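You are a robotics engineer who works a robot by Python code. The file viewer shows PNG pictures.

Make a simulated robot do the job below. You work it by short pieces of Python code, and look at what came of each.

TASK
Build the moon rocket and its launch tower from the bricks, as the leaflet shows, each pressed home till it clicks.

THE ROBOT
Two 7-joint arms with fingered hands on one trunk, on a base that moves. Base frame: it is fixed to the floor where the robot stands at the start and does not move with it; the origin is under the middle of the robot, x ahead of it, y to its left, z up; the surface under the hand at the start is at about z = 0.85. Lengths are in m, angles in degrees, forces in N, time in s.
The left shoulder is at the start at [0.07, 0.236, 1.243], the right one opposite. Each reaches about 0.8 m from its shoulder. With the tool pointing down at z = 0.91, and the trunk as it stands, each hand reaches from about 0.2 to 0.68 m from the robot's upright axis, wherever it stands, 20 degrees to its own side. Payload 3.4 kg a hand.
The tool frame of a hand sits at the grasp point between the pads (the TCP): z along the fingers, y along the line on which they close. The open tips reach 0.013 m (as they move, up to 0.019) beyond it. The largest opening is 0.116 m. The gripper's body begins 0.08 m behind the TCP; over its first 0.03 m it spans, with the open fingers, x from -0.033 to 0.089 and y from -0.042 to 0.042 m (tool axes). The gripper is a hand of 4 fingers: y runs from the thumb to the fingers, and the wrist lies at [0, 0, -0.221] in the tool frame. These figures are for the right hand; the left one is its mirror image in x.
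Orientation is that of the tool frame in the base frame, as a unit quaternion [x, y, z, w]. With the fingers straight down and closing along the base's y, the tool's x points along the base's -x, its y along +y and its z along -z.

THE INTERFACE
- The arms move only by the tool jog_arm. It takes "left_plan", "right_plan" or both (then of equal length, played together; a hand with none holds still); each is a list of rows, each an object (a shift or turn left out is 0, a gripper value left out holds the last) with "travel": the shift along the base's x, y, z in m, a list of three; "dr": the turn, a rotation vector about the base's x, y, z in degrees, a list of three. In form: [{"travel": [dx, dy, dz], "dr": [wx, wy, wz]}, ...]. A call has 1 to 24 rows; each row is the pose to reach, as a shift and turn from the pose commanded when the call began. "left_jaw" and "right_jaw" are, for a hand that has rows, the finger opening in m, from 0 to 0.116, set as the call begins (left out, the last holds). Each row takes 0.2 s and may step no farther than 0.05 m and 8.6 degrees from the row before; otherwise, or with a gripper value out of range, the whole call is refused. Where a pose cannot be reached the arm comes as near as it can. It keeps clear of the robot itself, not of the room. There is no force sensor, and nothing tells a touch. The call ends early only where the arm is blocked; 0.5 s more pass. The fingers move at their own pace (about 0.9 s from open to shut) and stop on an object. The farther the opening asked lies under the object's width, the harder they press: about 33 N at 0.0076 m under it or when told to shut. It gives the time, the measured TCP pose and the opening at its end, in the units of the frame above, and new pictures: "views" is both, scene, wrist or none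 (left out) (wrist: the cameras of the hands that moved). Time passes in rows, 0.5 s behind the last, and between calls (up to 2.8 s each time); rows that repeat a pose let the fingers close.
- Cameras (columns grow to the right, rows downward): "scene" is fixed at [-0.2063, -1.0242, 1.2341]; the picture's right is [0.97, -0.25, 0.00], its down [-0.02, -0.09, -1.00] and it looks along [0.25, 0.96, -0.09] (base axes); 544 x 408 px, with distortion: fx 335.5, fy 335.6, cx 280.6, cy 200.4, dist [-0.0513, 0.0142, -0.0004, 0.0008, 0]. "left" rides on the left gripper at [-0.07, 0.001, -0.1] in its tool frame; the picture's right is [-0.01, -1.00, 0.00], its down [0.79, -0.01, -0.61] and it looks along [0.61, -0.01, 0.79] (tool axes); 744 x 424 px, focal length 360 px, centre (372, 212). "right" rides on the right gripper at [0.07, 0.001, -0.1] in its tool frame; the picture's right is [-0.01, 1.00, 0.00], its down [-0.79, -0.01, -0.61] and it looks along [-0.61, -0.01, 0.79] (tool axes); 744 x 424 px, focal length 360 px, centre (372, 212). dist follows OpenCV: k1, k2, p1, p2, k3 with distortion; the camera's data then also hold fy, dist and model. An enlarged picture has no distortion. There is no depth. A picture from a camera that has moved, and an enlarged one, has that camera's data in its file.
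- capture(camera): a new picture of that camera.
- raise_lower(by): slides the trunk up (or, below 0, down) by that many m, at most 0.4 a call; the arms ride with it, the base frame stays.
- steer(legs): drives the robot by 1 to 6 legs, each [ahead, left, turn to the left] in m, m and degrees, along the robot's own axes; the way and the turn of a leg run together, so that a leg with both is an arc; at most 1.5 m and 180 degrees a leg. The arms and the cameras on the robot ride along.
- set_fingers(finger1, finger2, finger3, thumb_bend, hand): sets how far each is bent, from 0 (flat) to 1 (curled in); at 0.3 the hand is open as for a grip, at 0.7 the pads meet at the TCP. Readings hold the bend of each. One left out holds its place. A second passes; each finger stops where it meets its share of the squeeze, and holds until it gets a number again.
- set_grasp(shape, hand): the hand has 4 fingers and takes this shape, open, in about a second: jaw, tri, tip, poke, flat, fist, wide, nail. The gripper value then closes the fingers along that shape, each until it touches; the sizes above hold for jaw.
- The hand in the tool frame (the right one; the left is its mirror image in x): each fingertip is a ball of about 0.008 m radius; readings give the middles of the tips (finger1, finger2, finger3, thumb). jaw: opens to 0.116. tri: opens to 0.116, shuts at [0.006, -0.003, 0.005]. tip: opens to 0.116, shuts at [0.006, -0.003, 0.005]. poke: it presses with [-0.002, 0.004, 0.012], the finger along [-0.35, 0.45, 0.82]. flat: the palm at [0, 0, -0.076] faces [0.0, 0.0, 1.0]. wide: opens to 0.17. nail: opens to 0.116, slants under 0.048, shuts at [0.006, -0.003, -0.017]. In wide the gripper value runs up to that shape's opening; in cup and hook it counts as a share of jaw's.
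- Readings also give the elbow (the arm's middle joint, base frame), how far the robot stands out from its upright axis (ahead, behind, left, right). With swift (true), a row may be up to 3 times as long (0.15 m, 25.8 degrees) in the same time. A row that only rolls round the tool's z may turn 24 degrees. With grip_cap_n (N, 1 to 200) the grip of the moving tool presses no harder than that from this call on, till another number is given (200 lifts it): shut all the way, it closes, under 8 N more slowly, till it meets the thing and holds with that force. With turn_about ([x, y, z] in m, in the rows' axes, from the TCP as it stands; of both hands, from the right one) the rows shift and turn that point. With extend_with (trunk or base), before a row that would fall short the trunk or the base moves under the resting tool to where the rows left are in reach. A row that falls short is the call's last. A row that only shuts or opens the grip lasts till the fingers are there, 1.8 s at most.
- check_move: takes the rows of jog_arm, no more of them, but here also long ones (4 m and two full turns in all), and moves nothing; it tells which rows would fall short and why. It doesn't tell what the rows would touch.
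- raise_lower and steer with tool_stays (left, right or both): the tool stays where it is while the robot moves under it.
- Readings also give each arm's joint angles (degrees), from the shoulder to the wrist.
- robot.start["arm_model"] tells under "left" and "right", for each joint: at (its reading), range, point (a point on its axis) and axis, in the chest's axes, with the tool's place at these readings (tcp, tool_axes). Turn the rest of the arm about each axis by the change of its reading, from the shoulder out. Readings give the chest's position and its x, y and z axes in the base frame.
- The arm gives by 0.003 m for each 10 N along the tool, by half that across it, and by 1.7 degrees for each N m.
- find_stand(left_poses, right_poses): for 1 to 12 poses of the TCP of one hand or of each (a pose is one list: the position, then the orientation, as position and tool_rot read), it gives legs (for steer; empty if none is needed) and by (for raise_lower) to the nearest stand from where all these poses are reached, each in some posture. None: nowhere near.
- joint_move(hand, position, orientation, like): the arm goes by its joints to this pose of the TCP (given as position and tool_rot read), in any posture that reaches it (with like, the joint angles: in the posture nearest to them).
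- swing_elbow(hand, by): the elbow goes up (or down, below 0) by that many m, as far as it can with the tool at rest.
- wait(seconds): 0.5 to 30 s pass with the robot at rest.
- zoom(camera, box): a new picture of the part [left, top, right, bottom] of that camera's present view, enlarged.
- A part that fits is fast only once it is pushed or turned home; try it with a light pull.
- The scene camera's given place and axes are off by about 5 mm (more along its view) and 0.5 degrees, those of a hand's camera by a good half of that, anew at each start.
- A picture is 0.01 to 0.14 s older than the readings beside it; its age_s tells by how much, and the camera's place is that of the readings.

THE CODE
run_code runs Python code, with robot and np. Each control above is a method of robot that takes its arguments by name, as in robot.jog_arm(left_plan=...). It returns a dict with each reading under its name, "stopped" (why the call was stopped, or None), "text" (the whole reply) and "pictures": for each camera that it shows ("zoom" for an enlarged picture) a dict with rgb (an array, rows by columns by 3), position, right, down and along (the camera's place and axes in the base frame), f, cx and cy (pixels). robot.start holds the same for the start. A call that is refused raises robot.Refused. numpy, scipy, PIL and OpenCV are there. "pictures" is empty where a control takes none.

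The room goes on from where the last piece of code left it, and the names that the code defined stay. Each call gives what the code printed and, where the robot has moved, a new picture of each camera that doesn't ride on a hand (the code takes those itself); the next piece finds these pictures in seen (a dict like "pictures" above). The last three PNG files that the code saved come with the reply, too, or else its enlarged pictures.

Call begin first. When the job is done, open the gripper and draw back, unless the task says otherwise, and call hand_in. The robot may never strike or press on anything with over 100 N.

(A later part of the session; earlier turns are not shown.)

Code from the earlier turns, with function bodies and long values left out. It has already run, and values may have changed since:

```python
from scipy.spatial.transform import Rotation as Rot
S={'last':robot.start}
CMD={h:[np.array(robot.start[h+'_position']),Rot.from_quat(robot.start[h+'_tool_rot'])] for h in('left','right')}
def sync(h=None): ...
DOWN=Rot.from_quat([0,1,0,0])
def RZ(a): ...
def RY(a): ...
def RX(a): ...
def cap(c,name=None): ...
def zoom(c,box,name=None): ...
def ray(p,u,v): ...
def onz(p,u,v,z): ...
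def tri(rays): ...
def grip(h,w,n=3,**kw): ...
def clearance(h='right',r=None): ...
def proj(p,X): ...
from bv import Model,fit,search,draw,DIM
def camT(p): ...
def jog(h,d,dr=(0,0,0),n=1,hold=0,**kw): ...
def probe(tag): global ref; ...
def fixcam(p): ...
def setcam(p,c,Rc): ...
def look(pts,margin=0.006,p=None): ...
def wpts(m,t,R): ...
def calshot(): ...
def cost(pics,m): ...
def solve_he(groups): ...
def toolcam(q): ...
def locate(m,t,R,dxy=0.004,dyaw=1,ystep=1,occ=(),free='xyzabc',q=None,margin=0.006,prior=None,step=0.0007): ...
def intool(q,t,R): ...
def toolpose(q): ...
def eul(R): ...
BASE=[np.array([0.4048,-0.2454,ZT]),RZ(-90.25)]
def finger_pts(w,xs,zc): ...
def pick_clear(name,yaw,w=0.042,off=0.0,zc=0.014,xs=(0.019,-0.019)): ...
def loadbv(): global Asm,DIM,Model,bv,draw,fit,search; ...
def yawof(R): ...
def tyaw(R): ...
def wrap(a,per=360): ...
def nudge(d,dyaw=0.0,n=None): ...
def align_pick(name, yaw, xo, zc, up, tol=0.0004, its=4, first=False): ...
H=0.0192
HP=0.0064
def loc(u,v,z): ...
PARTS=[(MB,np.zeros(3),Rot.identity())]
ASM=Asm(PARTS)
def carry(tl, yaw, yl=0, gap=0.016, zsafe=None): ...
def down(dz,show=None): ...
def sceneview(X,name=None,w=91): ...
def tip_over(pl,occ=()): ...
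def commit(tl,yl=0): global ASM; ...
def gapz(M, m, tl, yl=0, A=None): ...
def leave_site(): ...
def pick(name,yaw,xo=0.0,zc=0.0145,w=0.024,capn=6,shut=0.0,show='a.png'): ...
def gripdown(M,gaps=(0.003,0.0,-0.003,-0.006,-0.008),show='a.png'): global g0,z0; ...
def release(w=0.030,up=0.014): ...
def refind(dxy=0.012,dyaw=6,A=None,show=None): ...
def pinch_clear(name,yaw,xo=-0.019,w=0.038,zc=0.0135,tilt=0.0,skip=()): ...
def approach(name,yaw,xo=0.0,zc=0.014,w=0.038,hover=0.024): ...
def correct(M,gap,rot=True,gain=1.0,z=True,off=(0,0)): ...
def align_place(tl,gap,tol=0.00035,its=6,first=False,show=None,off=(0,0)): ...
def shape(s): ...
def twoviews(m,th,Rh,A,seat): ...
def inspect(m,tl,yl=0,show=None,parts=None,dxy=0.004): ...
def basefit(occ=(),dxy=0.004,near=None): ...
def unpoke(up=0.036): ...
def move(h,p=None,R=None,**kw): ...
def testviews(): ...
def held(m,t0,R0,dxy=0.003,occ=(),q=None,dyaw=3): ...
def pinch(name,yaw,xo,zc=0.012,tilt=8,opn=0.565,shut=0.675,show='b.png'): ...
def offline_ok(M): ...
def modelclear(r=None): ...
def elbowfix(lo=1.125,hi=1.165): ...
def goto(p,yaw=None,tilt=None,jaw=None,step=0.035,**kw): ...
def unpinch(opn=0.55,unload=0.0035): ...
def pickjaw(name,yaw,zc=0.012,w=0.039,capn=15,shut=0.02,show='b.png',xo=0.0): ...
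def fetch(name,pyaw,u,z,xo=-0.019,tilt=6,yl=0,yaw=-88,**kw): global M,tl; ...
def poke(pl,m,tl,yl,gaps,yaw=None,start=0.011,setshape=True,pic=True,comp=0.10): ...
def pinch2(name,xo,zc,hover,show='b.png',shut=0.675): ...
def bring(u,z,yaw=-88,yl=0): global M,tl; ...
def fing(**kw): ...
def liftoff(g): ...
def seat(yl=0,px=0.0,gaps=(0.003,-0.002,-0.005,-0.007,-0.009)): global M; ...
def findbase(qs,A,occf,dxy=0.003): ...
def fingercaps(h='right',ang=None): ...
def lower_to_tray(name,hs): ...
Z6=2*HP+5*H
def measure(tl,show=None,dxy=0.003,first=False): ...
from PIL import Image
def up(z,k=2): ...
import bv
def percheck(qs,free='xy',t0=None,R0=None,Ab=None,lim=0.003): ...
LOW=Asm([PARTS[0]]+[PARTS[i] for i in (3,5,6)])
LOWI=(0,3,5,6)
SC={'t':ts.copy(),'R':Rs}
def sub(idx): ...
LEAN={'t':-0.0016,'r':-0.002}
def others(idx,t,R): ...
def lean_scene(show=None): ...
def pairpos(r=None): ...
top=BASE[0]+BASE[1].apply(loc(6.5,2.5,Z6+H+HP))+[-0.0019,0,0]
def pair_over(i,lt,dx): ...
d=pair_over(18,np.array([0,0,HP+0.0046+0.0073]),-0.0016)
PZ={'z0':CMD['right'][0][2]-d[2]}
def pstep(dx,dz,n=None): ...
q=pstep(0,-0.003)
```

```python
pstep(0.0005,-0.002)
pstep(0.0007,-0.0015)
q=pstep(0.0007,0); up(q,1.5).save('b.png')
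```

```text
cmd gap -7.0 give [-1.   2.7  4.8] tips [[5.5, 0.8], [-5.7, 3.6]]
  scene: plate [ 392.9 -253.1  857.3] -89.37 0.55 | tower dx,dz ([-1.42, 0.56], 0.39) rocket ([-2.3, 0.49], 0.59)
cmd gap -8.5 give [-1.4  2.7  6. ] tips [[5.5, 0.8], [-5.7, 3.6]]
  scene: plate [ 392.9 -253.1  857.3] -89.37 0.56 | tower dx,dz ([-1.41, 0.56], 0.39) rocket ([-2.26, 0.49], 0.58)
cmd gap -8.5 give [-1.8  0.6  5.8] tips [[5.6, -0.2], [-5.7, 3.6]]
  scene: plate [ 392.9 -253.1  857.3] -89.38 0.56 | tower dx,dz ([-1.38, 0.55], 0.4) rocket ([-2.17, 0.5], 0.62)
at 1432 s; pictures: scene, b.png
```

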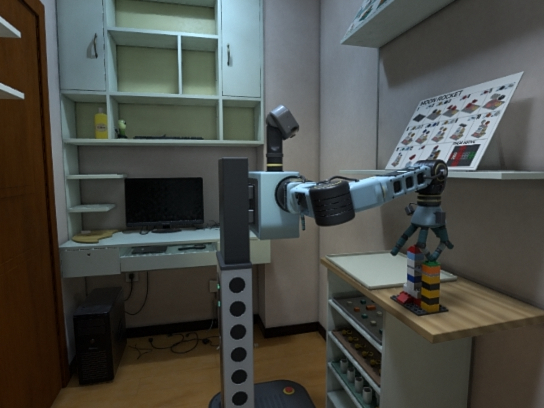

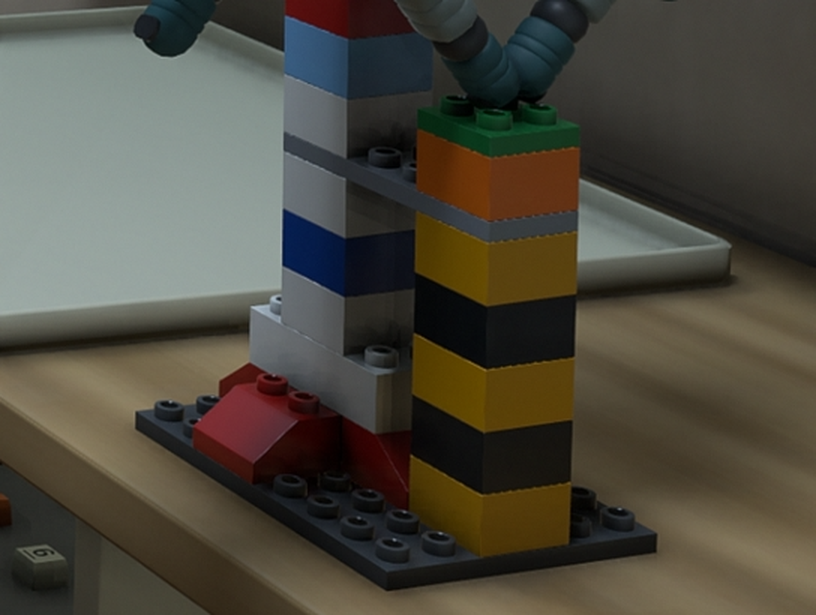

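```python
for k in range(4):
    q=pstep(0.0008,-0.0005)
    if LEAN['t']>-0.0004 or abs(SC['t'][0]-0.393)>0.0008: break
up(q,1.5).save('b.png')
```

```text
cmd gap -9.0 give [-2.4  1.5  7.9] tips [[5.5, -0.1], [-6.0, 2.0]]
  scene: plate [ 392.9 -253.1  857.3] -89.37 0.55 | tower dx,dz ([-1.31, 0.58], 0.39) rocket ([-1.81, 0.43], 0.64)
cmd gap -9.5 give [-3.1  1.5  8.2] tips [[5.5, -0.1], [-6.0, 2.0]]
  scene: plate [ 392.9 -253.1  857.3] -89.37 0.56 | tower dx,dz ([-1.2, 0.54], 0.39) rocket ([-1.73, 0.41], 0.65)
cmd gap -10.0 give [-3.2  1.7  7.1] tips [[5.4, -0.7], [-6.0, 2.0]]
  scene: plate [ 392.9 -253.1  857.4] -89.38 0.56 | tower dx,dz ([-1.01, 0.62], 0.43) rocket ([-1.34, 0.46], 0.7)
cmd gap -10.5 give [-3.9  1.8  7.5] tips [[5.4, -0.7], [-6.0, 2.0]]
  scene: plate [ 392.8 -253.1  857.4] -89.38 0.56 | tower dx,dz ([-0.97, 0.61], 0.4) rocket ([-1.26, 0.46], 0.7)
at 1434 s; pictures: scene, b.png
```

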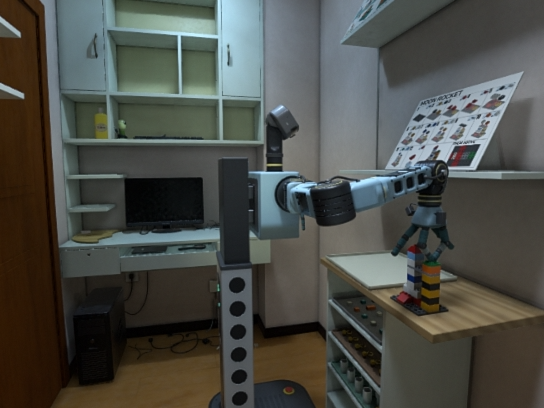

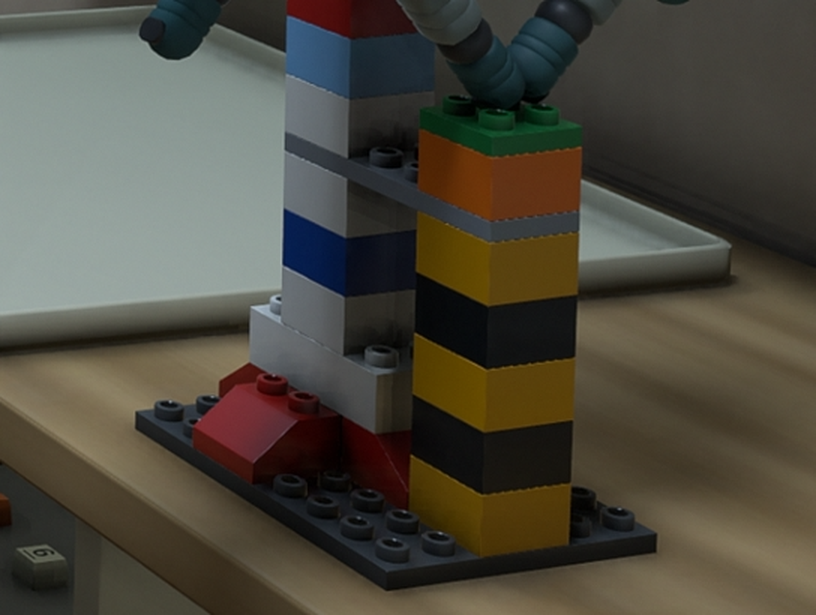

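```python
def scheck():
    q1=zoom('scene',[375,250,466,318]); q2=zoom('scene',[378,245,469,313])
    t,R,i0=fit([q1,q2],LOW,SC['t'],SC['R'],free='xzabc',occ=others(LOWI,SC['t'],SC['R']),rngs=(.001,.0008,.0005,.0004,.0003))
    print('plate free',np.round(t*1000,1),eul(R),i0)
    t,R=SC['t'],SC['R']
    for name,idx in(('tower',(2,7,9,11,13,16)),('rocket',(3,5,8,10,12,14,17,19,20))):
        o=[];dx=0
        for i in idx:
            m,tt,RR=PARTS[i]; t0=R.apply(tt)+t
            t2,_,inf=fit([q1,q2],m,t0+[dx,0,0.0002],R*RR,free='xz',occ=others((i,),t,R),rngs=(.0012,.0008,.0005,.0004,.0003))
            dx=t2[0]-t0[0]; o.append((i,round(dx*1000,2),round((t2[2]-t0[2])*1000,2)))
        print(name,[(a,float(b),float(c)) for a,b,c in o])
scheck()
z=zoom('scene',[412,292,452,318]); im=np.array(up(z,2)).astype(float); Image.fromarray((255*(im/255)**0.6).astype(np.uint8)).save('a.png')
```

```text
plate free [ 392.8 -253.1  857.4] [  0.39   0.22 -89.36] {'n': 2312, 'inl': 0.54, 'rms': 0.089}
tower [(2, -0.03, 0.52), (7, -0.34, 0.47), (9, -0.12, 0.53), (11, -0.65, 0.45), (13, -0.58, 0.4), (16, -1.29, 0.43)]
rocket [(3, 0.28, 0.16), (5, 0.09, 0.06), (8, -0.1, 0.07), (10, -0.22, 0.44), (12, -0.42, 0.31), (14, -0.68, 0.43), (17, -1.1, 0.31), (19, -1.46, 0.49), (20, -1.86, 0.21)]
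at 1434 s; pictures: a.png
```

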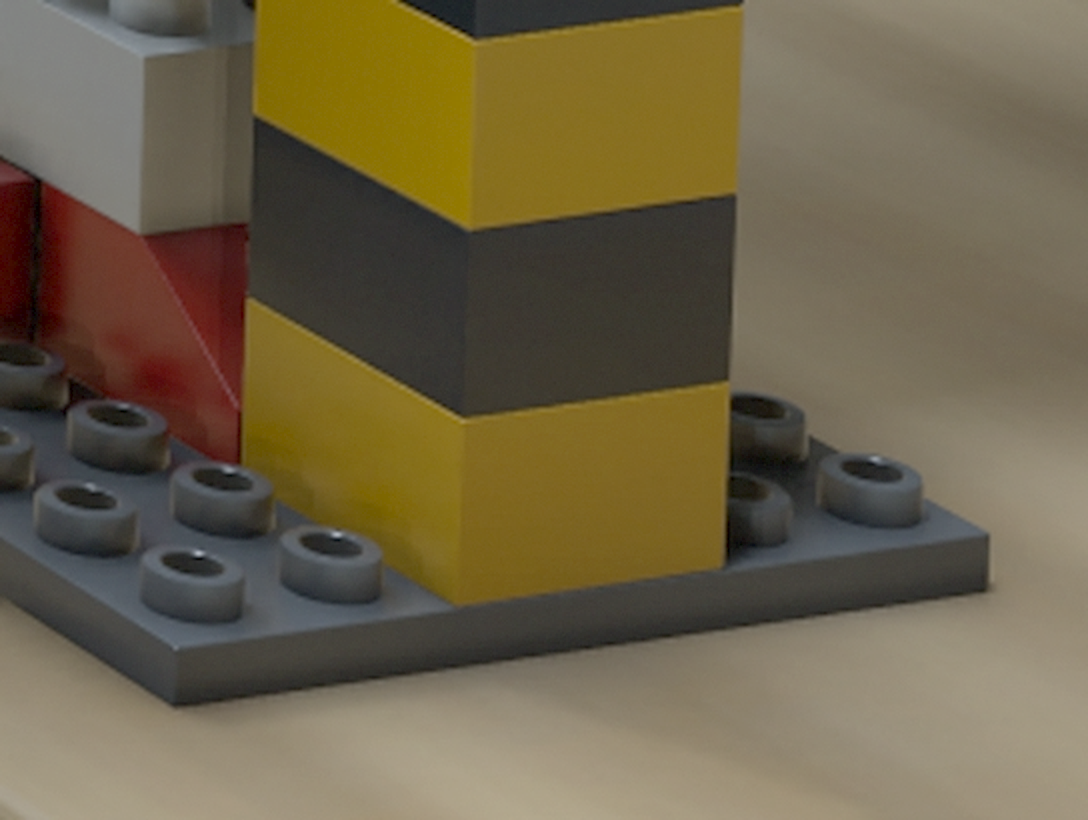

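```python
robot.wait(seconds=3); q=lean_scene()
robot.wait(seconds=3); q=lean_scene()
q=pstep(0,-0.0015)
scheck()
up(q,1.5).save('b.png')
```

```text
scene: plate [ 392.8 -253.1  857.4] -89.38 0.56 | tower dx,dz ([-0.96, 0.6], 0.42) rocket ([-1.22, 0.46], 0.69)
  scene: plate [ 392.8 -253.1  857.4] -89.37 0.56 | tower dx,dz ([-0.87, 0.55], 0.43) rocket ([-1.23, 0.44], 0.68)
cmd gap -12.0 give [-2.6  2.1  9. ] tips [[4.5, -0.7], [-6.0, 2.0]]
  scene: plate [ 392.8 -253.1  857.4] -89.36 0.56 | tower dx,dz ([-0.85, 0.52], 0.43) rocket ([-1.21, 0.43], 0.67)
plate free [ 392.8 -253.1  857.4] [  0.39   0.21 -89.36] {'n': 2312, 'inl': 0.55, 'rms': 0.086}
tower [(2, -0.08, 0.53), (7, -0.38, 0.47), (9, -0.15, 0.52), (11, -0.66, 0.45), (13, -0.57, 0.41), (16, -1.26, 0.4)]
rocket [(3, 0.25, 0.15), (5, 0.11, 0.12), (8, -0.12, 0.07), (10, -0.22, 0.41), (12, -0.41, 0.29), (14, -0.65, 0.39), (17, -1.04, 0.32), (19, -1.38, 0.45), (20, -1.75, 0.19)]
at 1441 s; pictures: scene, b.png
```

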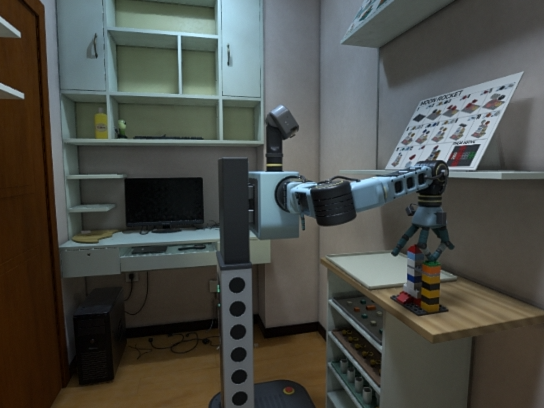

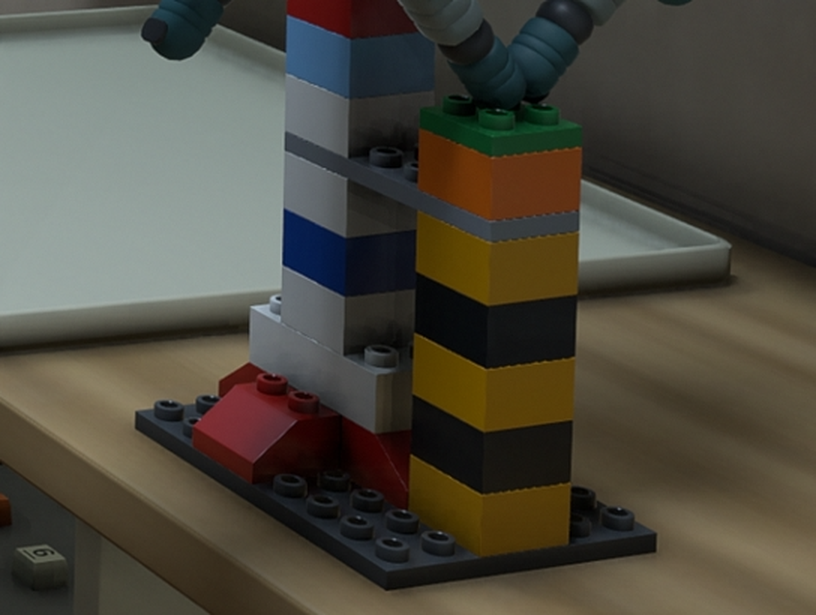

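```python
for k in range(4):
    q=pstep(0.0007,0)
    if LEAN['t']>-0.0002 or abs(SC['t'][0]-0.3929)>0.0006 or SC['t'][2]>0.8577: break
scheck()
up(q,1.5).save('b.png')
```

```text
cmd gap -12.0 give [-3.1  2.2  8.8] tips [[4.5, -0.7], [-6.2, 2.2]]
  scene: plate [ 392.8 -253.1  857.4] -89.37 0.57 | tower dx,dz ([-0.86, 0.55], 0.41) rocket ([-1.24, 0.43], 0.68)
cmd gap -12.0 give [-3.3  1.6  8. ] tips [[3.4, -2.3], [-6.2, 2.2]]
  scene: plate [ 392.8 -253.1  857.5] -89.37 0.56 | tower dx,dz ([-0.87, 0.53], 0.42) rocket ([-1.17, 0.41], 0.67)
cmd gap -12.0 give [-4.1  1.6  7.8] tips [[4.2, -2.3], [-6.2, 2.2]]
  scene: plate [ 392.8 -253.1  857.5] -89.38 0.56 | tower dx,dz ([-0.87, 0.55], 0.41) rocket ([-1.16, 0.37], 0.68)
cmd gap -12.0 give [-4.3  1.7  7.6] tips [[2.8, -1.3], [-6.2, 2.2]]
  scene: plate [ 392.8 -253.1  857.5] -89.37 0.56 | tower dx,dz ([-0.89, 0.52], 0.42) rocket ([-1.2, 0.36], 0.72)
plate free [ 392.8 -253.1  857.5] [  0.38   0.2  -89.37] {'n': 2312, 'inl': 0.54, 'rms': 0.085}
tower [(2, -0.1, 0.53), (7, -0.4, 0.48), (9, -0.17, 0.53), (11, -0.7, 0.46), (13, -0.6, 0.41), (16, -1.33, 0.43)]
rocket [(3, 0.25, 0.15), (5, 0.12, 0.12), (8, -0.16, 0.05), (10, -0.24, 0.39), (12, -0.49, 0.3), (14, -0.67, 0.36), (17, -1.06, 0.27), (19, -1.44, 0.43), (20, -1.78, 0.19)]
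at 1443 s; pictures: scene, b.png
```

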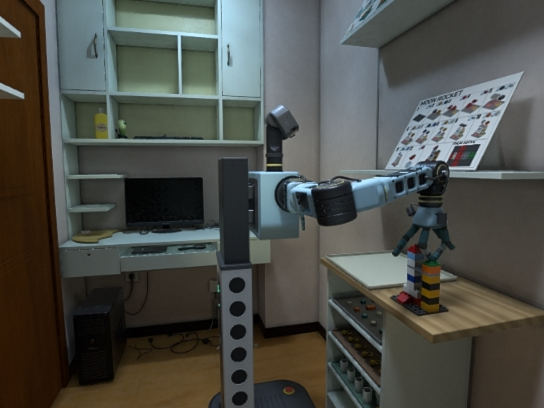

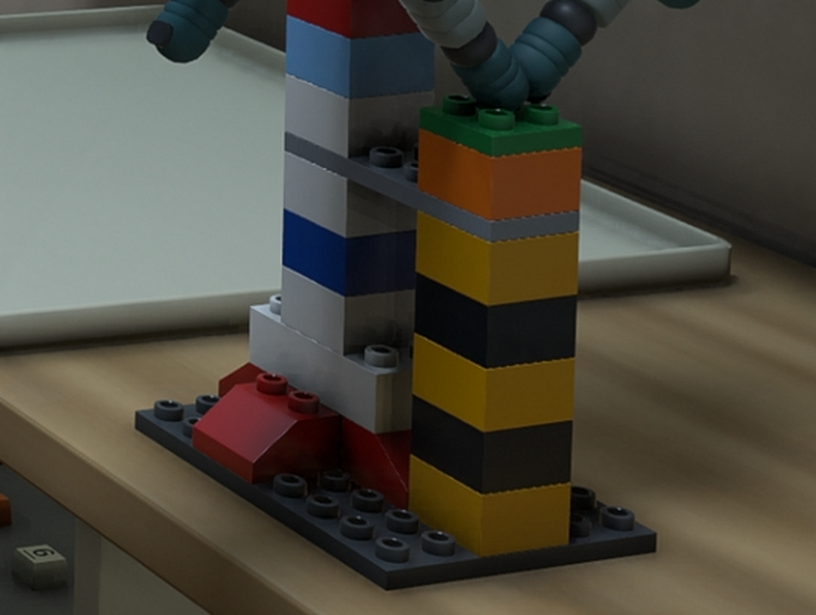

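```python
q=pstep(-0.002,0.002,n=4)
q=pstep(-0.0015,0.004,n=5)
q=pstep(-0.001,0.004,n=5)
q=pstep(-0.0005,0.004,n=5)
q=pstep(0,0.01,n=4)
scheck()
up(q,1.5).save('b.png')
```

```text
cmd gap -10.0 give [-2.2  1.7  5.6] tips [[2.8, -1.3], [-7.4, 2.5]]
  scene: plate [ 392.8 -253.1  857.5] -89.37 0.56 | tower dx,dz ([-0.92, 0.54], 0.41) rocket ([-1.24, 0.37], 0.66)
cmd gap -6.0 give [-1.7  1.6  2.5] tips [[3.7, -1.3], [-7.4, 2.2]]
  scene: plate [ 392.7 -253.1  857.5] -89.37 0.55 | tower dx,dz ([-1.02, 0.49], 0.39) rocket ([-1.22, 0.31], 0.65)
cmd gap -2.0 give [0.5 1.1 0.5] tips [[4.8, 0.2], [-6.8, 3.2]]
  scene: plate [ 392.7 -253.1  857.5] -89.37 0.56 | tower dx,dz ([-1.05, 0.57], 0.42) rocket ([-1.37, 0.35], 0.69)
cmd gap 2.0 give [-1.   0.5 -1.4] tips [[6.4, 1.1], [-8.3, 2.8]]
  scene: plate [ 392.8 -253.1  857.3] -89.63 0.55 | tower dx,dz ([-0.98, 0.65], 0.43) rocket ([-1.36, 0.5], 0.62)
cmd gap 12.0 give [-1.3  1.5 -0.6] tips [[6.4, 1.1], [-8.3, 2.8]]
  scene: plate [ 392.8 -253.1  857.3] -89.63 0.55 | tower dx,dz ([-0.91, 0.62], 0.43) rocket ([-1.38, 0.49], 0.61)
plate free [ 392.8 -253.1  857.3] [  0.38   0.23 -89.6 ] {'n': 2314, 'inl': 0.54, 'rms': 0.088}
tower [(2, 0.0, 0.52), (7, -0.33, 0.51), (9, -0.17, 0.59), (11, -0.68, 0.53), (13, -0.61, 0.49), (16, -1.33, 0.57)]
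rocket [(3, 0.28, 0.17), (5, 0.12, 0.09), (8, -0.09, 0.08), (10, -0.22, 0.46), (12, -0.52, 0.37), (14, -0.72, 0.45), (17, -1.1, 0.33), (19, -1.53, 0.55), (20, -2.0, 0.28)]
at 1449 s; pictures: scene, b.png
```

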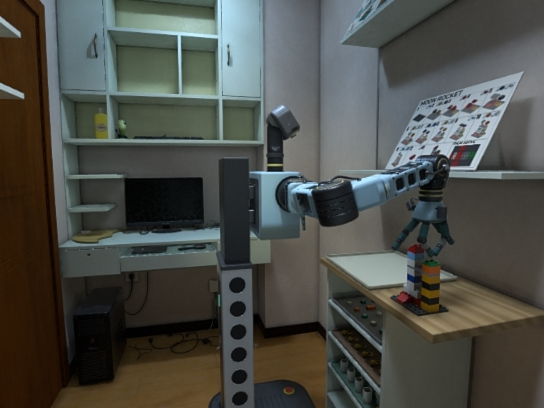

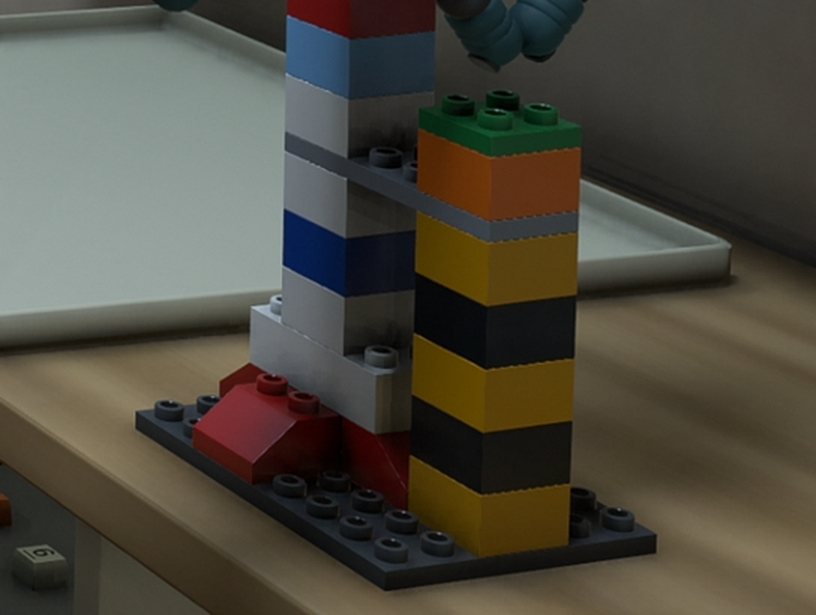

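```python
nudge((0,0,1.047+0.003-pairpos()[2]))
print(pairpos())
S['last']=robot.jog_arm(right_plan=[{'travel':[0,0,0]}],grip_cap_n=200)
fing(finger2=0.62,finger3=0.62)
fing(finger2=0.76,finger3=0.76)
print(S['last']['right_fingertips'],S['last']['right_bend'])
m,t,R=PARTS[20]
lt=np.array([-0.008,0,H+0.0046+0.0074])
tgt=BASE[0]+BASE[1].apply(t+R.apply(lt))+[-0.0018,0,0]
print(m.studs, tgt)
d=tgt-pairpos(); d[2]=0
nudge(d+[0.002,0,0]); nudge((0,0,tgt[2]+0.012-pairpos()[2]))
d=pair_over(20,lt,-0.0018); print(clearance(), S['last']['right_joint angles'])
```

```text
[ 0.4008 -0.3015  1.0497]
[[0.019, 0.0925, -0.0111], [-0.0182, 0.0066, 0.0021], [-0.0196, -0.0059, 0.0008], [0.0197, -0.0926, -0.0104]] [0.0, 0.72, 0.72, 0.01]
[array([-0.008 , -0.008 ,  0.0237]), array([-0.008 ,  0.008 ,  0.0237])] [ 0.3952 -0.2439  1.0286]
 pair - target mm [ 0.03  1.19 13.16] {'n': 244, 'inl': 0.68, 'rms': 0.102}
0.044 [92.4, 93.6, -69.8, 117.7, 100.8, -110.1, 24.0]
at 1456 s; pictures: scene, a.png
```

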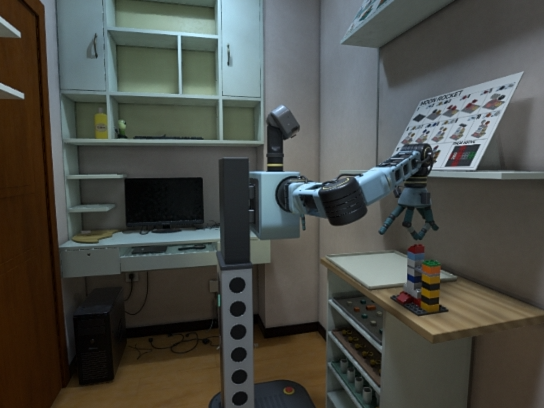

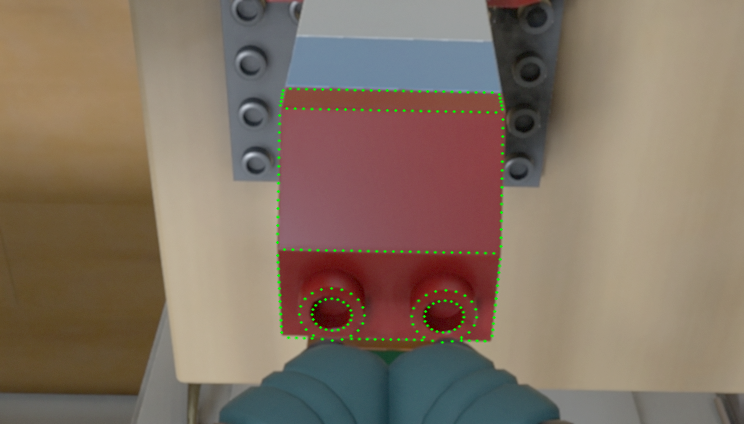

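```python
nudge((0.0008,-0.0008,-0.009))
d=pair_over(20,lt,-0.0018)
PZ={'z0':CMD['right'][0][2]-d[2]}
pstep(0,-d[2]+0.001)
pstep(0.0003,-0.003)
pstep(0.0008,-0.003)
q=pstep(0.0008,-0.002)
z=zoom('scene',[390,232,450,277]); up(z,1.5).save('b.png')
```

```text
pair - target mm [ 0.56 -0.09  2.43] {'n': 244, 'inl': 0.61, 'rms': 0.101}
cmd gap 1.0 give [-2.   0.8  0. ] tips [[6.6, 2.1], [-5.9, 0.8]]
  scene: plate [ 392.8 -253.1  857.3] -89.63 0.58 | tower dx,dz ([-0.78, 0.58], 0.46) rocket ([-1.46, 0.53], 0.55)
cmd gap -2.0 give [-0.7  2.2  0.6] tips [[6.6, 2.1], [-5.9, 0.8]]
  scene: plate [ 392.8 -253.1  857.3] -89.63 0.58 | tower dx,dz ([-0.81, 0.57], 0.47) rocket ([-1.5, 0.52], 0.54)
cmd gap -5.0 give [-1.4  2.4  3.4] tips [[6.6, 2.1], [-5.9, 0.8]]
  scene: plate [ 392.8 -253.1  857.3] -89.63 0.58 | tower dx,dz ([-0.83, 0.63], 0.48) rocket ([-1.58, 0.5], 0.56)
cmd gap -7.0 give [-1.7  2.   6.1] tips [[5.7, 0.6], [-5.9, 0.8]]
  scene: plate [ 392.8 -253.1  857.3] -89.63 0.58 | tower dx,dz ([-0.85, 0.63], 0.47) rocket ([-1.51, 0.48], 0.57)
at 1460 s; pictures: scene, a.png, b.png
```

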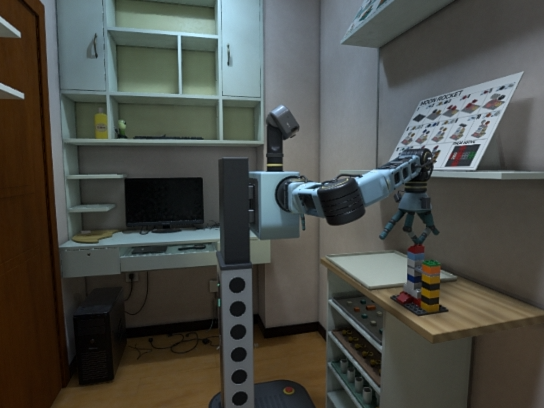

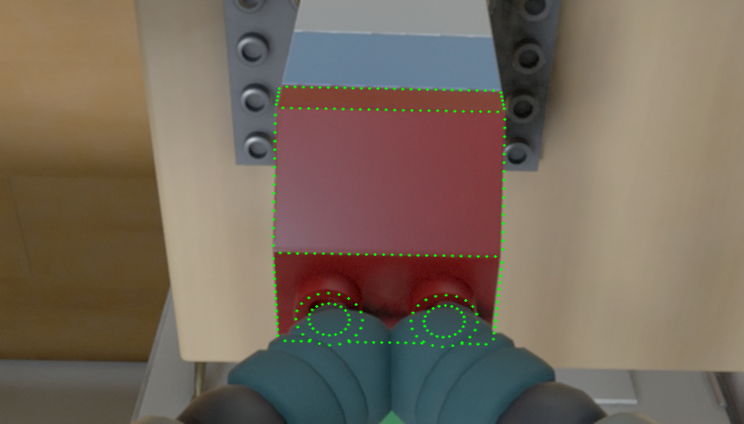

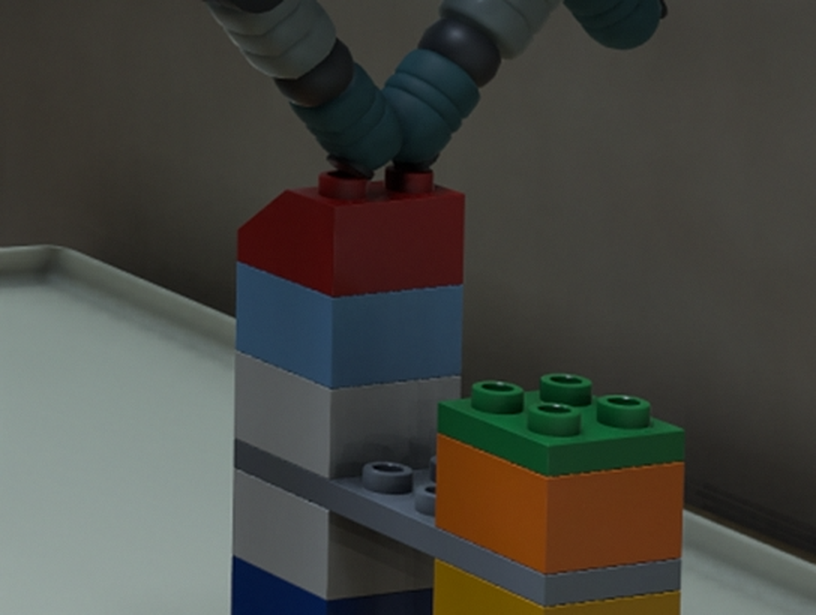

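```python
q=pstep(0.001,-0.0015)
for k in range(5):
    q=pstep(0.0008,-0.0006)
    if LEAN['r']>-0.0003 or abs(SC['t'][0]-0.3928)>0.0006 or SC['t'][2]>0.8577: break
scheck()
z=zoom('scene',[390,232,450,277]); up(z,1.5).save('b.png')
```

```text
cmd gap -8.5 give [-2.4  2.1  7.5] tips [[5.7, 0.6], [-5.9, 0.8]]
  scene: plate [ 392.8 -253.1  857.3] -89.62 0.57 | tower dx,dz ([-0.83, 0.63], 0.46) rocket ([-1.49, 0.47], 0.54)
cmd gap -9.1 give [-1.9  3.3  6.5] tips [[2.4, 0.0], [-6.8, 1.0]]
  scene: plate [ 392.8 -253.1  857.3] -89.63 0.57 | tower dx,dz ([-0.83, 0.61], 0.46) rocket ([-1.5, 0.43], 0.54)
cmd gap -9.7 give [-2.6  3.3  6.8] tips [[4.4, 0.0], [-6.8, 1.0]]
  scene: plate [ 392.8 -253.1  857.3] -89.62 0.57 | tower dx,dz ([-0.8, 0.67], 0.48) rocket ([-1.45, 0.56], 0.51)
cmd gap -10.3 give [-3.2  3.2  7.3] tips [[4.0, -0.8], [-6.8, 1.0]]
  scene: plate [ 392.8 -253.1  857.3] -89.61 0.58 | tower dx,dz ([-0.75, 0.64], 0.5) rocket ([-1.42, 0.59], 0.55)
cmd gap -10.9 give [-2.8  2.3  7.3] tips [[3.2, -0.7], [-6.8, 1.0]]
  scene: plate [ 392.8 -253.1  857.3] -89.62 0.57 | tower dx,dz ([-0.73, 0.61], 0.52) rocket ([-1.55, 0.62], 0.54)
cmd gap -11.5 give [-3.3  2.   5.3] tips [[3.2, -0.7], [-6.8, 1.0]]
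  scene: plate [ 392.8 -253.1  857.3] -89.62 0.58 | tower dx,dz ([-0.74, 0.62], 0.5) rocket ([-1.41, 0.57], 0.58)
plate free [ 392.8 -253.1  857.3] [  0.37   0.23 -89.6 ] {'n': 2315, 'inl': 0.56, 'rms': 0.087}
tower [(2, 0.04, 0.55), (7, -0.32, 0.53), (9, -0.19, 0.63), (11, -0.65, 0.58), (13, -0.55, 0.57), (16, -0.88, 0.51)]
rocket [(3, 0.3, 0.18), (5, 0.13, 0.09), (8, -0.07, 0.06), (10, -0.17, 0.46), (12, -0.37, 0.3), (14, -0.56, 0.38), (17, -0.98, 0.42), (19, -1.47, 0.57), (20, -1.75, 0.25)]
at 1466 s; pictures: scene, b.png
```

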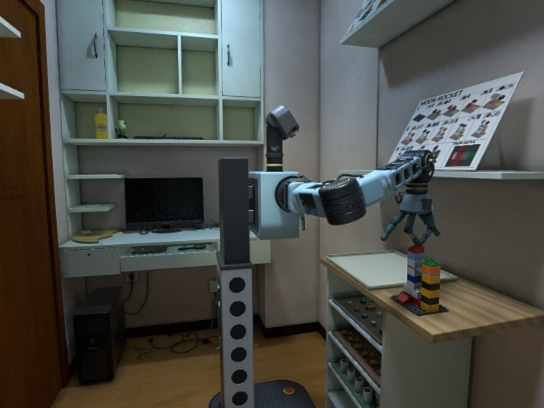

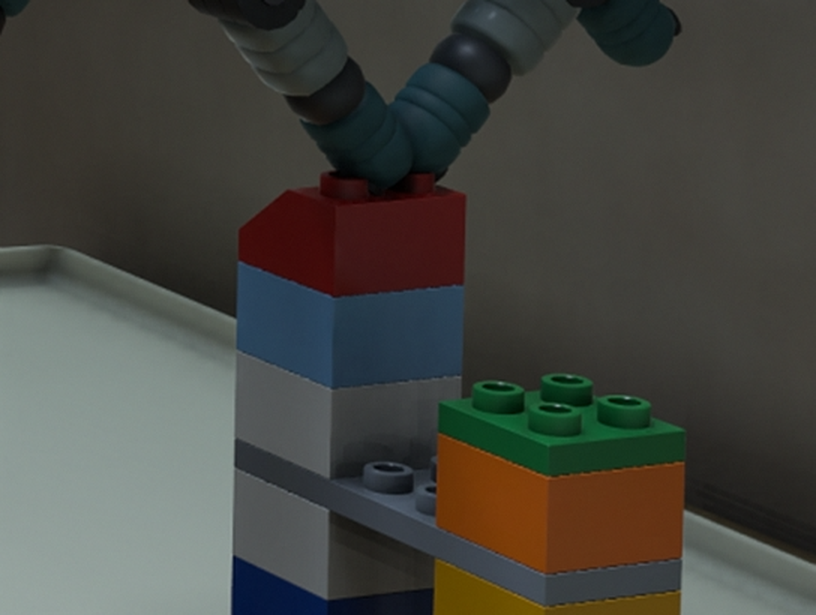

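```python
q=pstep(-0.0012,0.002,n=4)
q=pstep(-0.0008,0.004,n=5)
q=pstep(-0.0003,0.004,n=5)
q=pstep(0,0.004,n=5)
q=pstep(0,0.012,n=4)
scheck()
z=zoom('scene',[385,240,455,320]); up(z,1.8).save('b.png')
```

```text
cmd gap -9.5 give [-1.8  2.   2.8] tips [[2.7, 0.4], [-6.8, 1.0]]
  scene: plate [ 392.8 -253.1  857.3] -89.62 0.58 | tower dx,dz ([-0.75, 0.61], 0.5) rocket ([-1.35, 0.54], 0.51)
cmd gap -5.5 give [-1.6  1.8 -0.4] tips [[3.6, 0.0], [-6.8, 1.8]]
  scene: plate [ 392.8 -253.1  857.3] -89.62 0.58 | tower dx,dz ([-0.72, 0.59], 0.53) rocket ([-1.38, 0.53], 0.61)
cmd gap -1.5 give [-1.1  1.8  0.1] tips [[4.9, 1.3], [-6.8, 1.8]]
  scene: plate [ 392.8 -253.1  857.3] -89.61 0.57 | tower dx,dz ([-0.76, 0.63], 0.49) rocket ([-1.37, 0.54], 0.61)
cmd gap 2.5 give [-1.3  1.5 -0.2] tips [[4.9, 1.3], [-6.8, 1.8]]
  scene: plate [ 392.7 -253.1  857.3] -89.61 0.57 | tower dx,dz ([-0.74, 0.63], 0.47) rocket ([-1.32, 0.53], 0.6)
cmd gap 14.5 give [ 0.3  1.9 -1.1] tips [[4.9, 1.3], [-6.8, 1.8]]
  scene: plate [ 392.8 -253.1  857.3] -89.62 0.58 | tower dx,dz ([-0.74, 0.64], 0.49) rocket ([-1.35, 0.55], 0.6)
plate free [ 392.7 -253.1  857.3] [  0.37   0.23 -89.59] {'n': 2315, 'inl': 0.55, 'rms': 0.084}
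tower [(2, 0.03, 0.55), (7, -0.32, 0.53), (9, -0.17, 0.63), (11, -0.66, 0.58), (13, -0.57, 0.55), (16, -0.94, 0.52)]
rocket [(3, 0.3, 0.18), (5, 0.11, 0.09), (8, -0.08, 0.07), (10, -0.18, 0.48), (12, -0.42, 0.36), (14, -0.58, 0.4), (17, -1.01, 0.39), (19, -1.55, 0.63), (20, -1.82, 0.28)]
at 1472 s; pictures: scene, b.png
```

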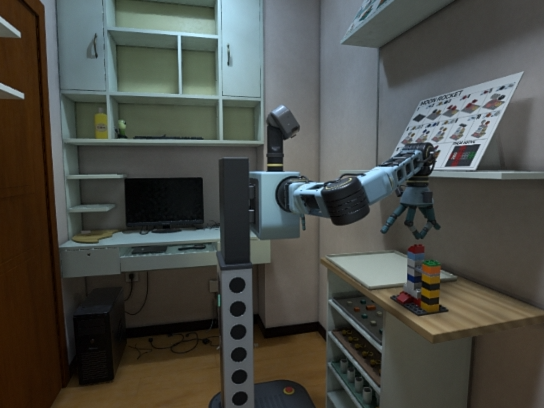

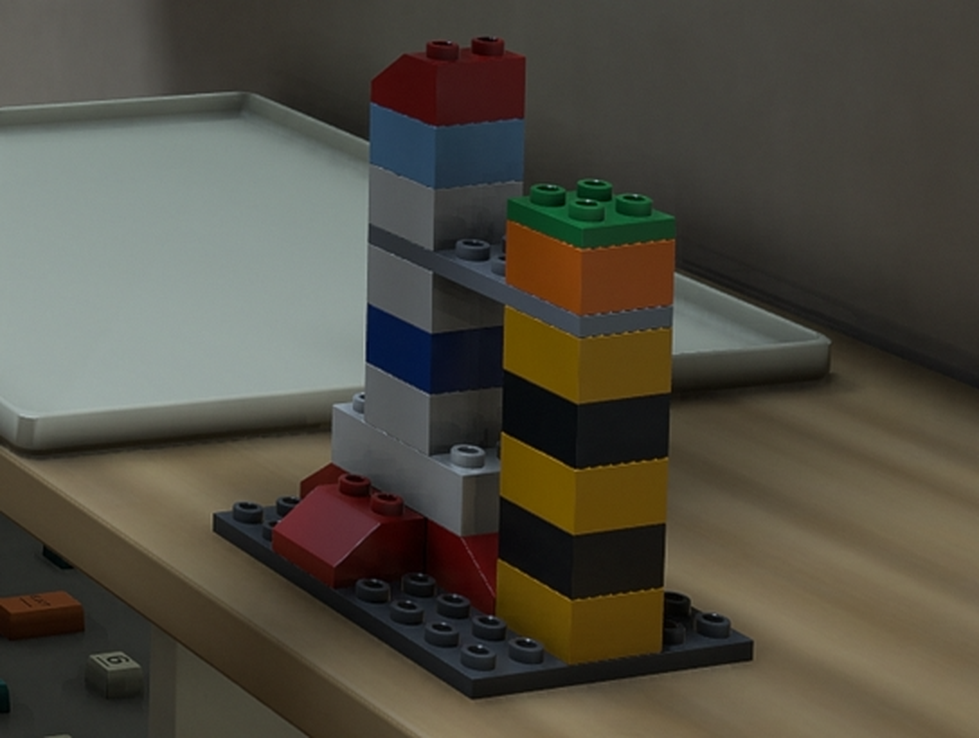

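```python
nudge((0,0,0.006))
nudge((0,0.09,0))
shape('jaw')
goto((0.397,-0.13,1.02),yaw=-88,tilt=-10)
goto((0.397,-0.15,0.95),yaw=-88,tilt=-25)
print(S['last']['right_joint angles'],clearance(),modelclear())
q=cap('right','a.png')
```

```text
[84.4, 75.3, -83.3, 135.9, 75.7, -112.9, 55.3] 0.065 0.095
at 1479 s; pictures: scene, a.png
```

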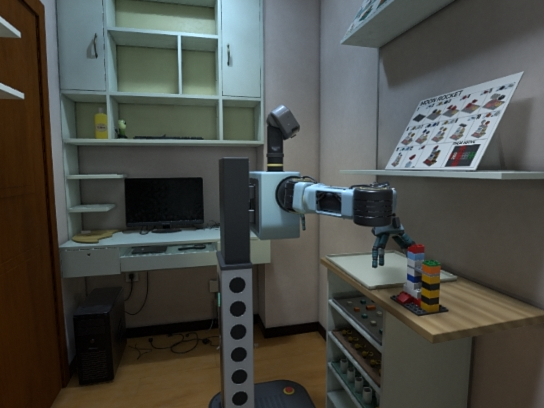

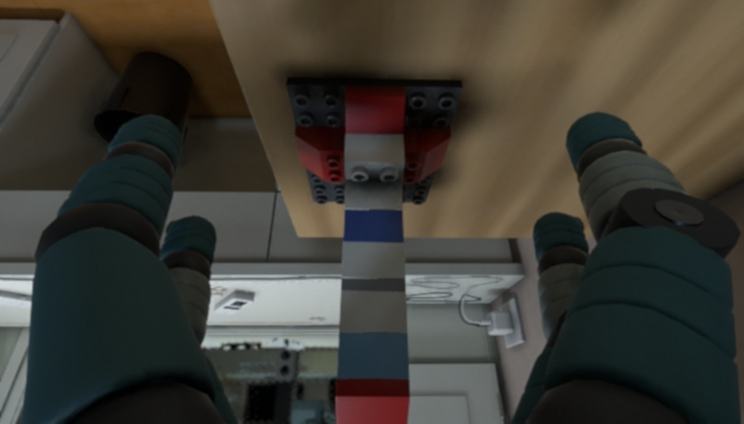

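```python
def strip(cam,boxes,name,gam=0.7):
    ims=[]
    for b in boxes:
        z=zoom(cam,b); im=z['rgb'].astype(float); ims.append((255*(im/255)**gam).astype(np.uint8))
    Image.fromarray(np.vstack(ims)).save(name)
strip('right',[[311,70,435,141],[311,160,435,231]],'a.png')
strip('right',[[311,230,435,301],[311,322,435,393]],'b.png')
```

```text
at 1479 s; pictures: a.png, b.png
```

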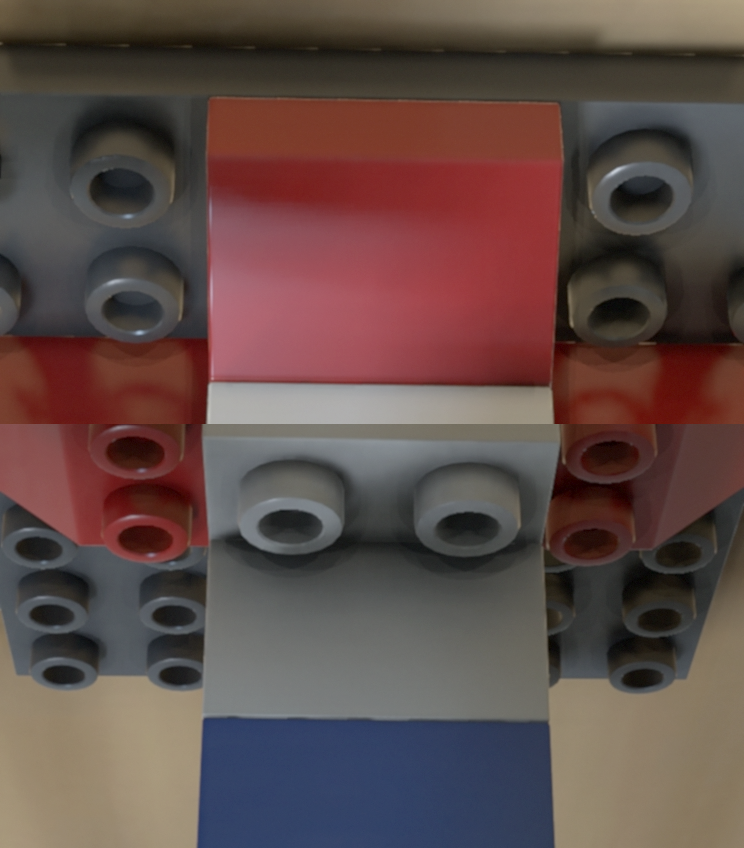

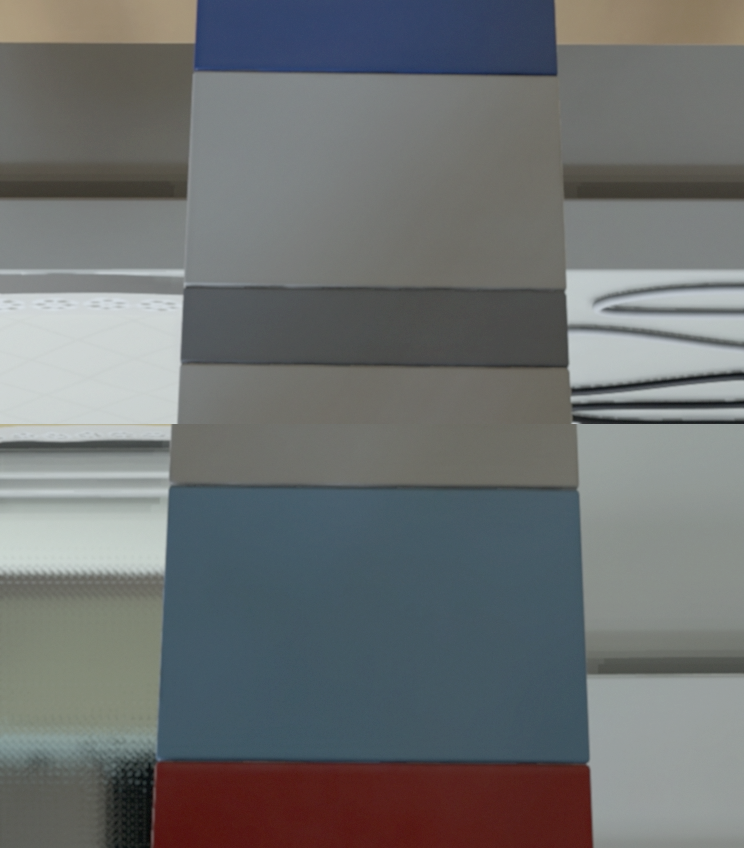

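```python
goto((0.38,-0.09,0.99),yaw=-88,tilt=-5)
print(S['last']['right_joint angles'],clearance(),modelclear())
def rows_for(poses):
    p0,R0=CMD['right']; out=[]
    for p,yaw,tilt in poses:
        R=RZ(yaw)*RY(tilt)*DOWN
        out.append({'travel':(np.array(p)-p0).tolist(),'dr':(R*R0.inv()).as_rotvec(degrees=True).tolist()})
    return out
print((RZ(0)*RY(-30)*DOWN).apply([0,0,1]))
c=robot.check_move(right_plan=rows_for([((0.33,-0.10,0.99),-40,0),((0.30,-0.15,0.98),0,0),((0.30,-0.257,0.95),0,-15),((0.32,-0.257,0.875),0,-30),((0.45,-0.24,0.875),0,-30),((0.57,-0.228,0.875),0,-30)]))
print(c['text'][:1200])
```

```text
[88.2, 78.4, -73.5, 137.1, 97.5, -104.8, 56.8] 0.062 0.127
[ 0.5    0.    -0.866]
right hand would fall short: row 1, 2, 3, 4, 5 (row 1: joint 4 at its end (1 is at the shoulder); short by 0.016 m and 13.0 degrees; another posture of the arm reaches the last pose; with extend_with the robot looks for a place from which the rows are in reach)
right fingertips at the last pose, as now bent (base frame): [[0.554, -0.161, 0.861], [0.588, -0.161, 0.879], [0.587, -0.293, 0.88], [0.555, -0.293, 0.86]]
at 1480 s; pictures: scene
```

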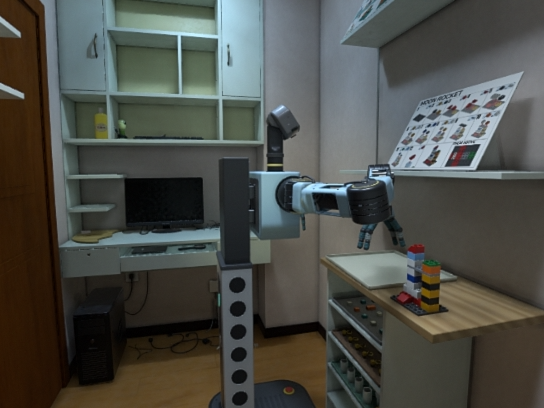

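```python
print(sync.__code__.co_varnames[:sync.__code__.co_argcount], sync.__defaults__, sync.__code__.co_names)
r=robot.steer(legs=[[-0.12,0,0]]); S['last']=r
print(r['stopped'], r['robot x, y, heading'], r['right_position'], r['left_position'])
for h in ('left','right'):
    CMD[h]=[np.array(r[h+'_position']),Rot.from_quat(r[h+'_tool_rot'])]
c=robot.check_move(right_plan=rows_for([((0.30,-0.13,0.99),-45,0),((0.30,-0.17,0.98),0,0),((0.30,-0.257,0.95),0,-15),((0.32,-0.257,0.875),0,-30),((0.45,-0.24,0.875),0,-30),((0.57,-0.228,0.875),0,-30)]))
print(c['text'][:1200])
```

```text
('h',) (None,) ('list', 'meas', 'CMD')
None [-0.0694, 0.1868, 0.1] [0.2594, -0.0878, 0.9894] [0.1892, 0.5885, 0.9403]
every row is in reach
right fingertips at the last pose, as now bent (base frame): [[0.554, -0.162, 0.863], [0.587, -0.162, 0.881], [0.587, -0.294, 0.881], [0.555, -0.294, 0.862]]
at 1482 s; pictures: scene
```

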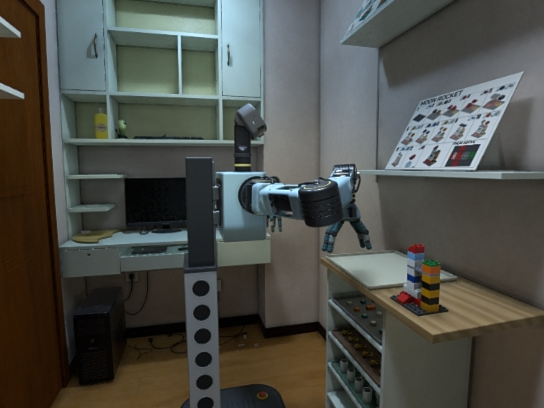

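```python
goto((0.28,-0.14,0.99),yaw=-45,tilt=-5)
goto((0.28,-0.20,0.97),yaw=0,tilt=-15)
goto((0.29,-0.257,0.92),yaw=0,tilt=-30)
S['last']=robot.jog_arm(right_plan=[{'travel':[0,0,0]}],grip_cap_n=18)
fing(finger1=0.42,thumb_bend=0.40,finger2=0.05,finger3=0.05)
def tipsw(r=None):
    r=r or S['last']; return np.array(r['right_position'])+Rot.from_quat(r['right_tool_rot']).apply(np.array(r['right_fingertips']))
print(S['last']['right_joint angles'],S['last']['right_elbow'],clearance(),modelclear()); print(tipsw())
q=fixcam(cap('right'))
def track(q,dxy=0.008,dyaw=3,show='a.png'):
    t,R,sc=search(q,ASM,BASE[0],BASE[1],dxy=dxy,dyaw=dyaw,step=0.001,ystep=1.5)
    t,R,info=fit(q,ASM,t,R,free='xyzc')
    print(' model',np.round(t,4),round(eul(R)[2],2),sc,info)
    if show: draw(q,[(ASM,t,R)],show)
    return t,R,info
t_,R_,inf=track(q)
```

```text
[82.2, 121.8, -91.4, 134.5, 79.1, -52.5, -74.0] [-0.1177, -0.2939, 1.161] 0.277 0.179
[[ 0.2739 -0.2018  0.9067]
 [ 0.301  -0.1688  0.9365]
 [ 0.301  -0.3452  0.9366]
 [ 0.2742 -0.3076  0.9067]]
 model [ 0.3992 -0.2516  0.8508] -89.77 0.605 {'n': 2123, 'inl': 0.41, 'rms': 0.102}
at 1490 s; pictures: scene, a.png
```

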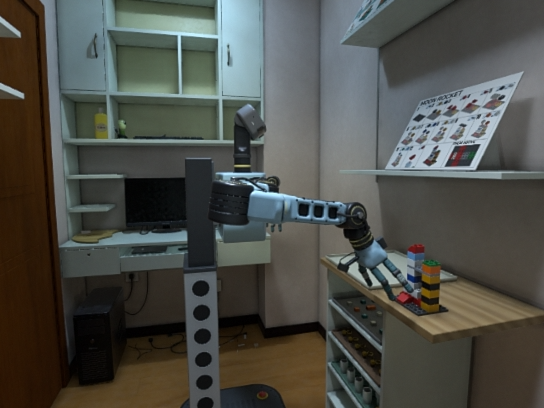

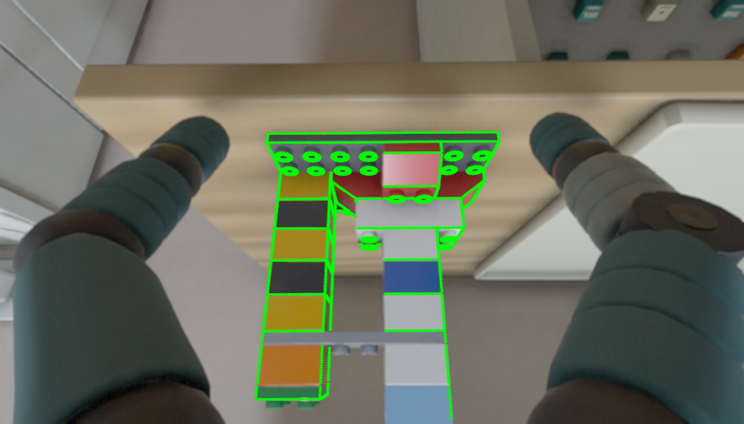

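```python
BASE[0],BASE[1]=t_,R_
fing(finger1=0.495,thumb_bend=0.485)
T=tipsw(); print(T)
mid=(T[0]+T[3])/2
nudge((0.331-mid[0],-0.2555-mid[1],0.885-mid[2]))
T=tipsw(); mid=(T[0]+T[3])/2
nudge((0.333-mid[0],-0.2555-mid[1],0.868-mid[2]))
T=tipsw(); mid=(T[0]+T[3])/2
jog('right',(0,0,0.8618-mid[2]),n=3)
print(tipsw(), S['last']['right_joint angles'])
q=fixcam(cap('right')); t_,R_,inf=track(q,dxy=0.004,dyaw=0)
z=zoom('scene',[360,262,450,330]); up(z,1.6).save('b.png')
```

```text
[[ 0.2744 -0.2195  0.907 ]
 [ 0.301  -0.1688  0.9365]
 [ 0.301  -0.3452  0.9366]
 [ 0.274  -0.297   0.9064]]
[[ 0.3338 -0.2157  0.8613]
 [ 0.3604 -0.165   0.8907]
 [ 0.3604 -0.3414  0.8909]
 [ 0.3333 -0.2932  0.8608]] [77.9, 106.1, -94.7, 123.8, 70.9, -46.8, -65.3]
 model [ 0.3982 -0.2519  0.8503] -90.02 0.509 {'n': 1807, 'inl': 0.42, 'rms': 0.102}
at 1496 s; pictures: scene, a.png, b.png
```

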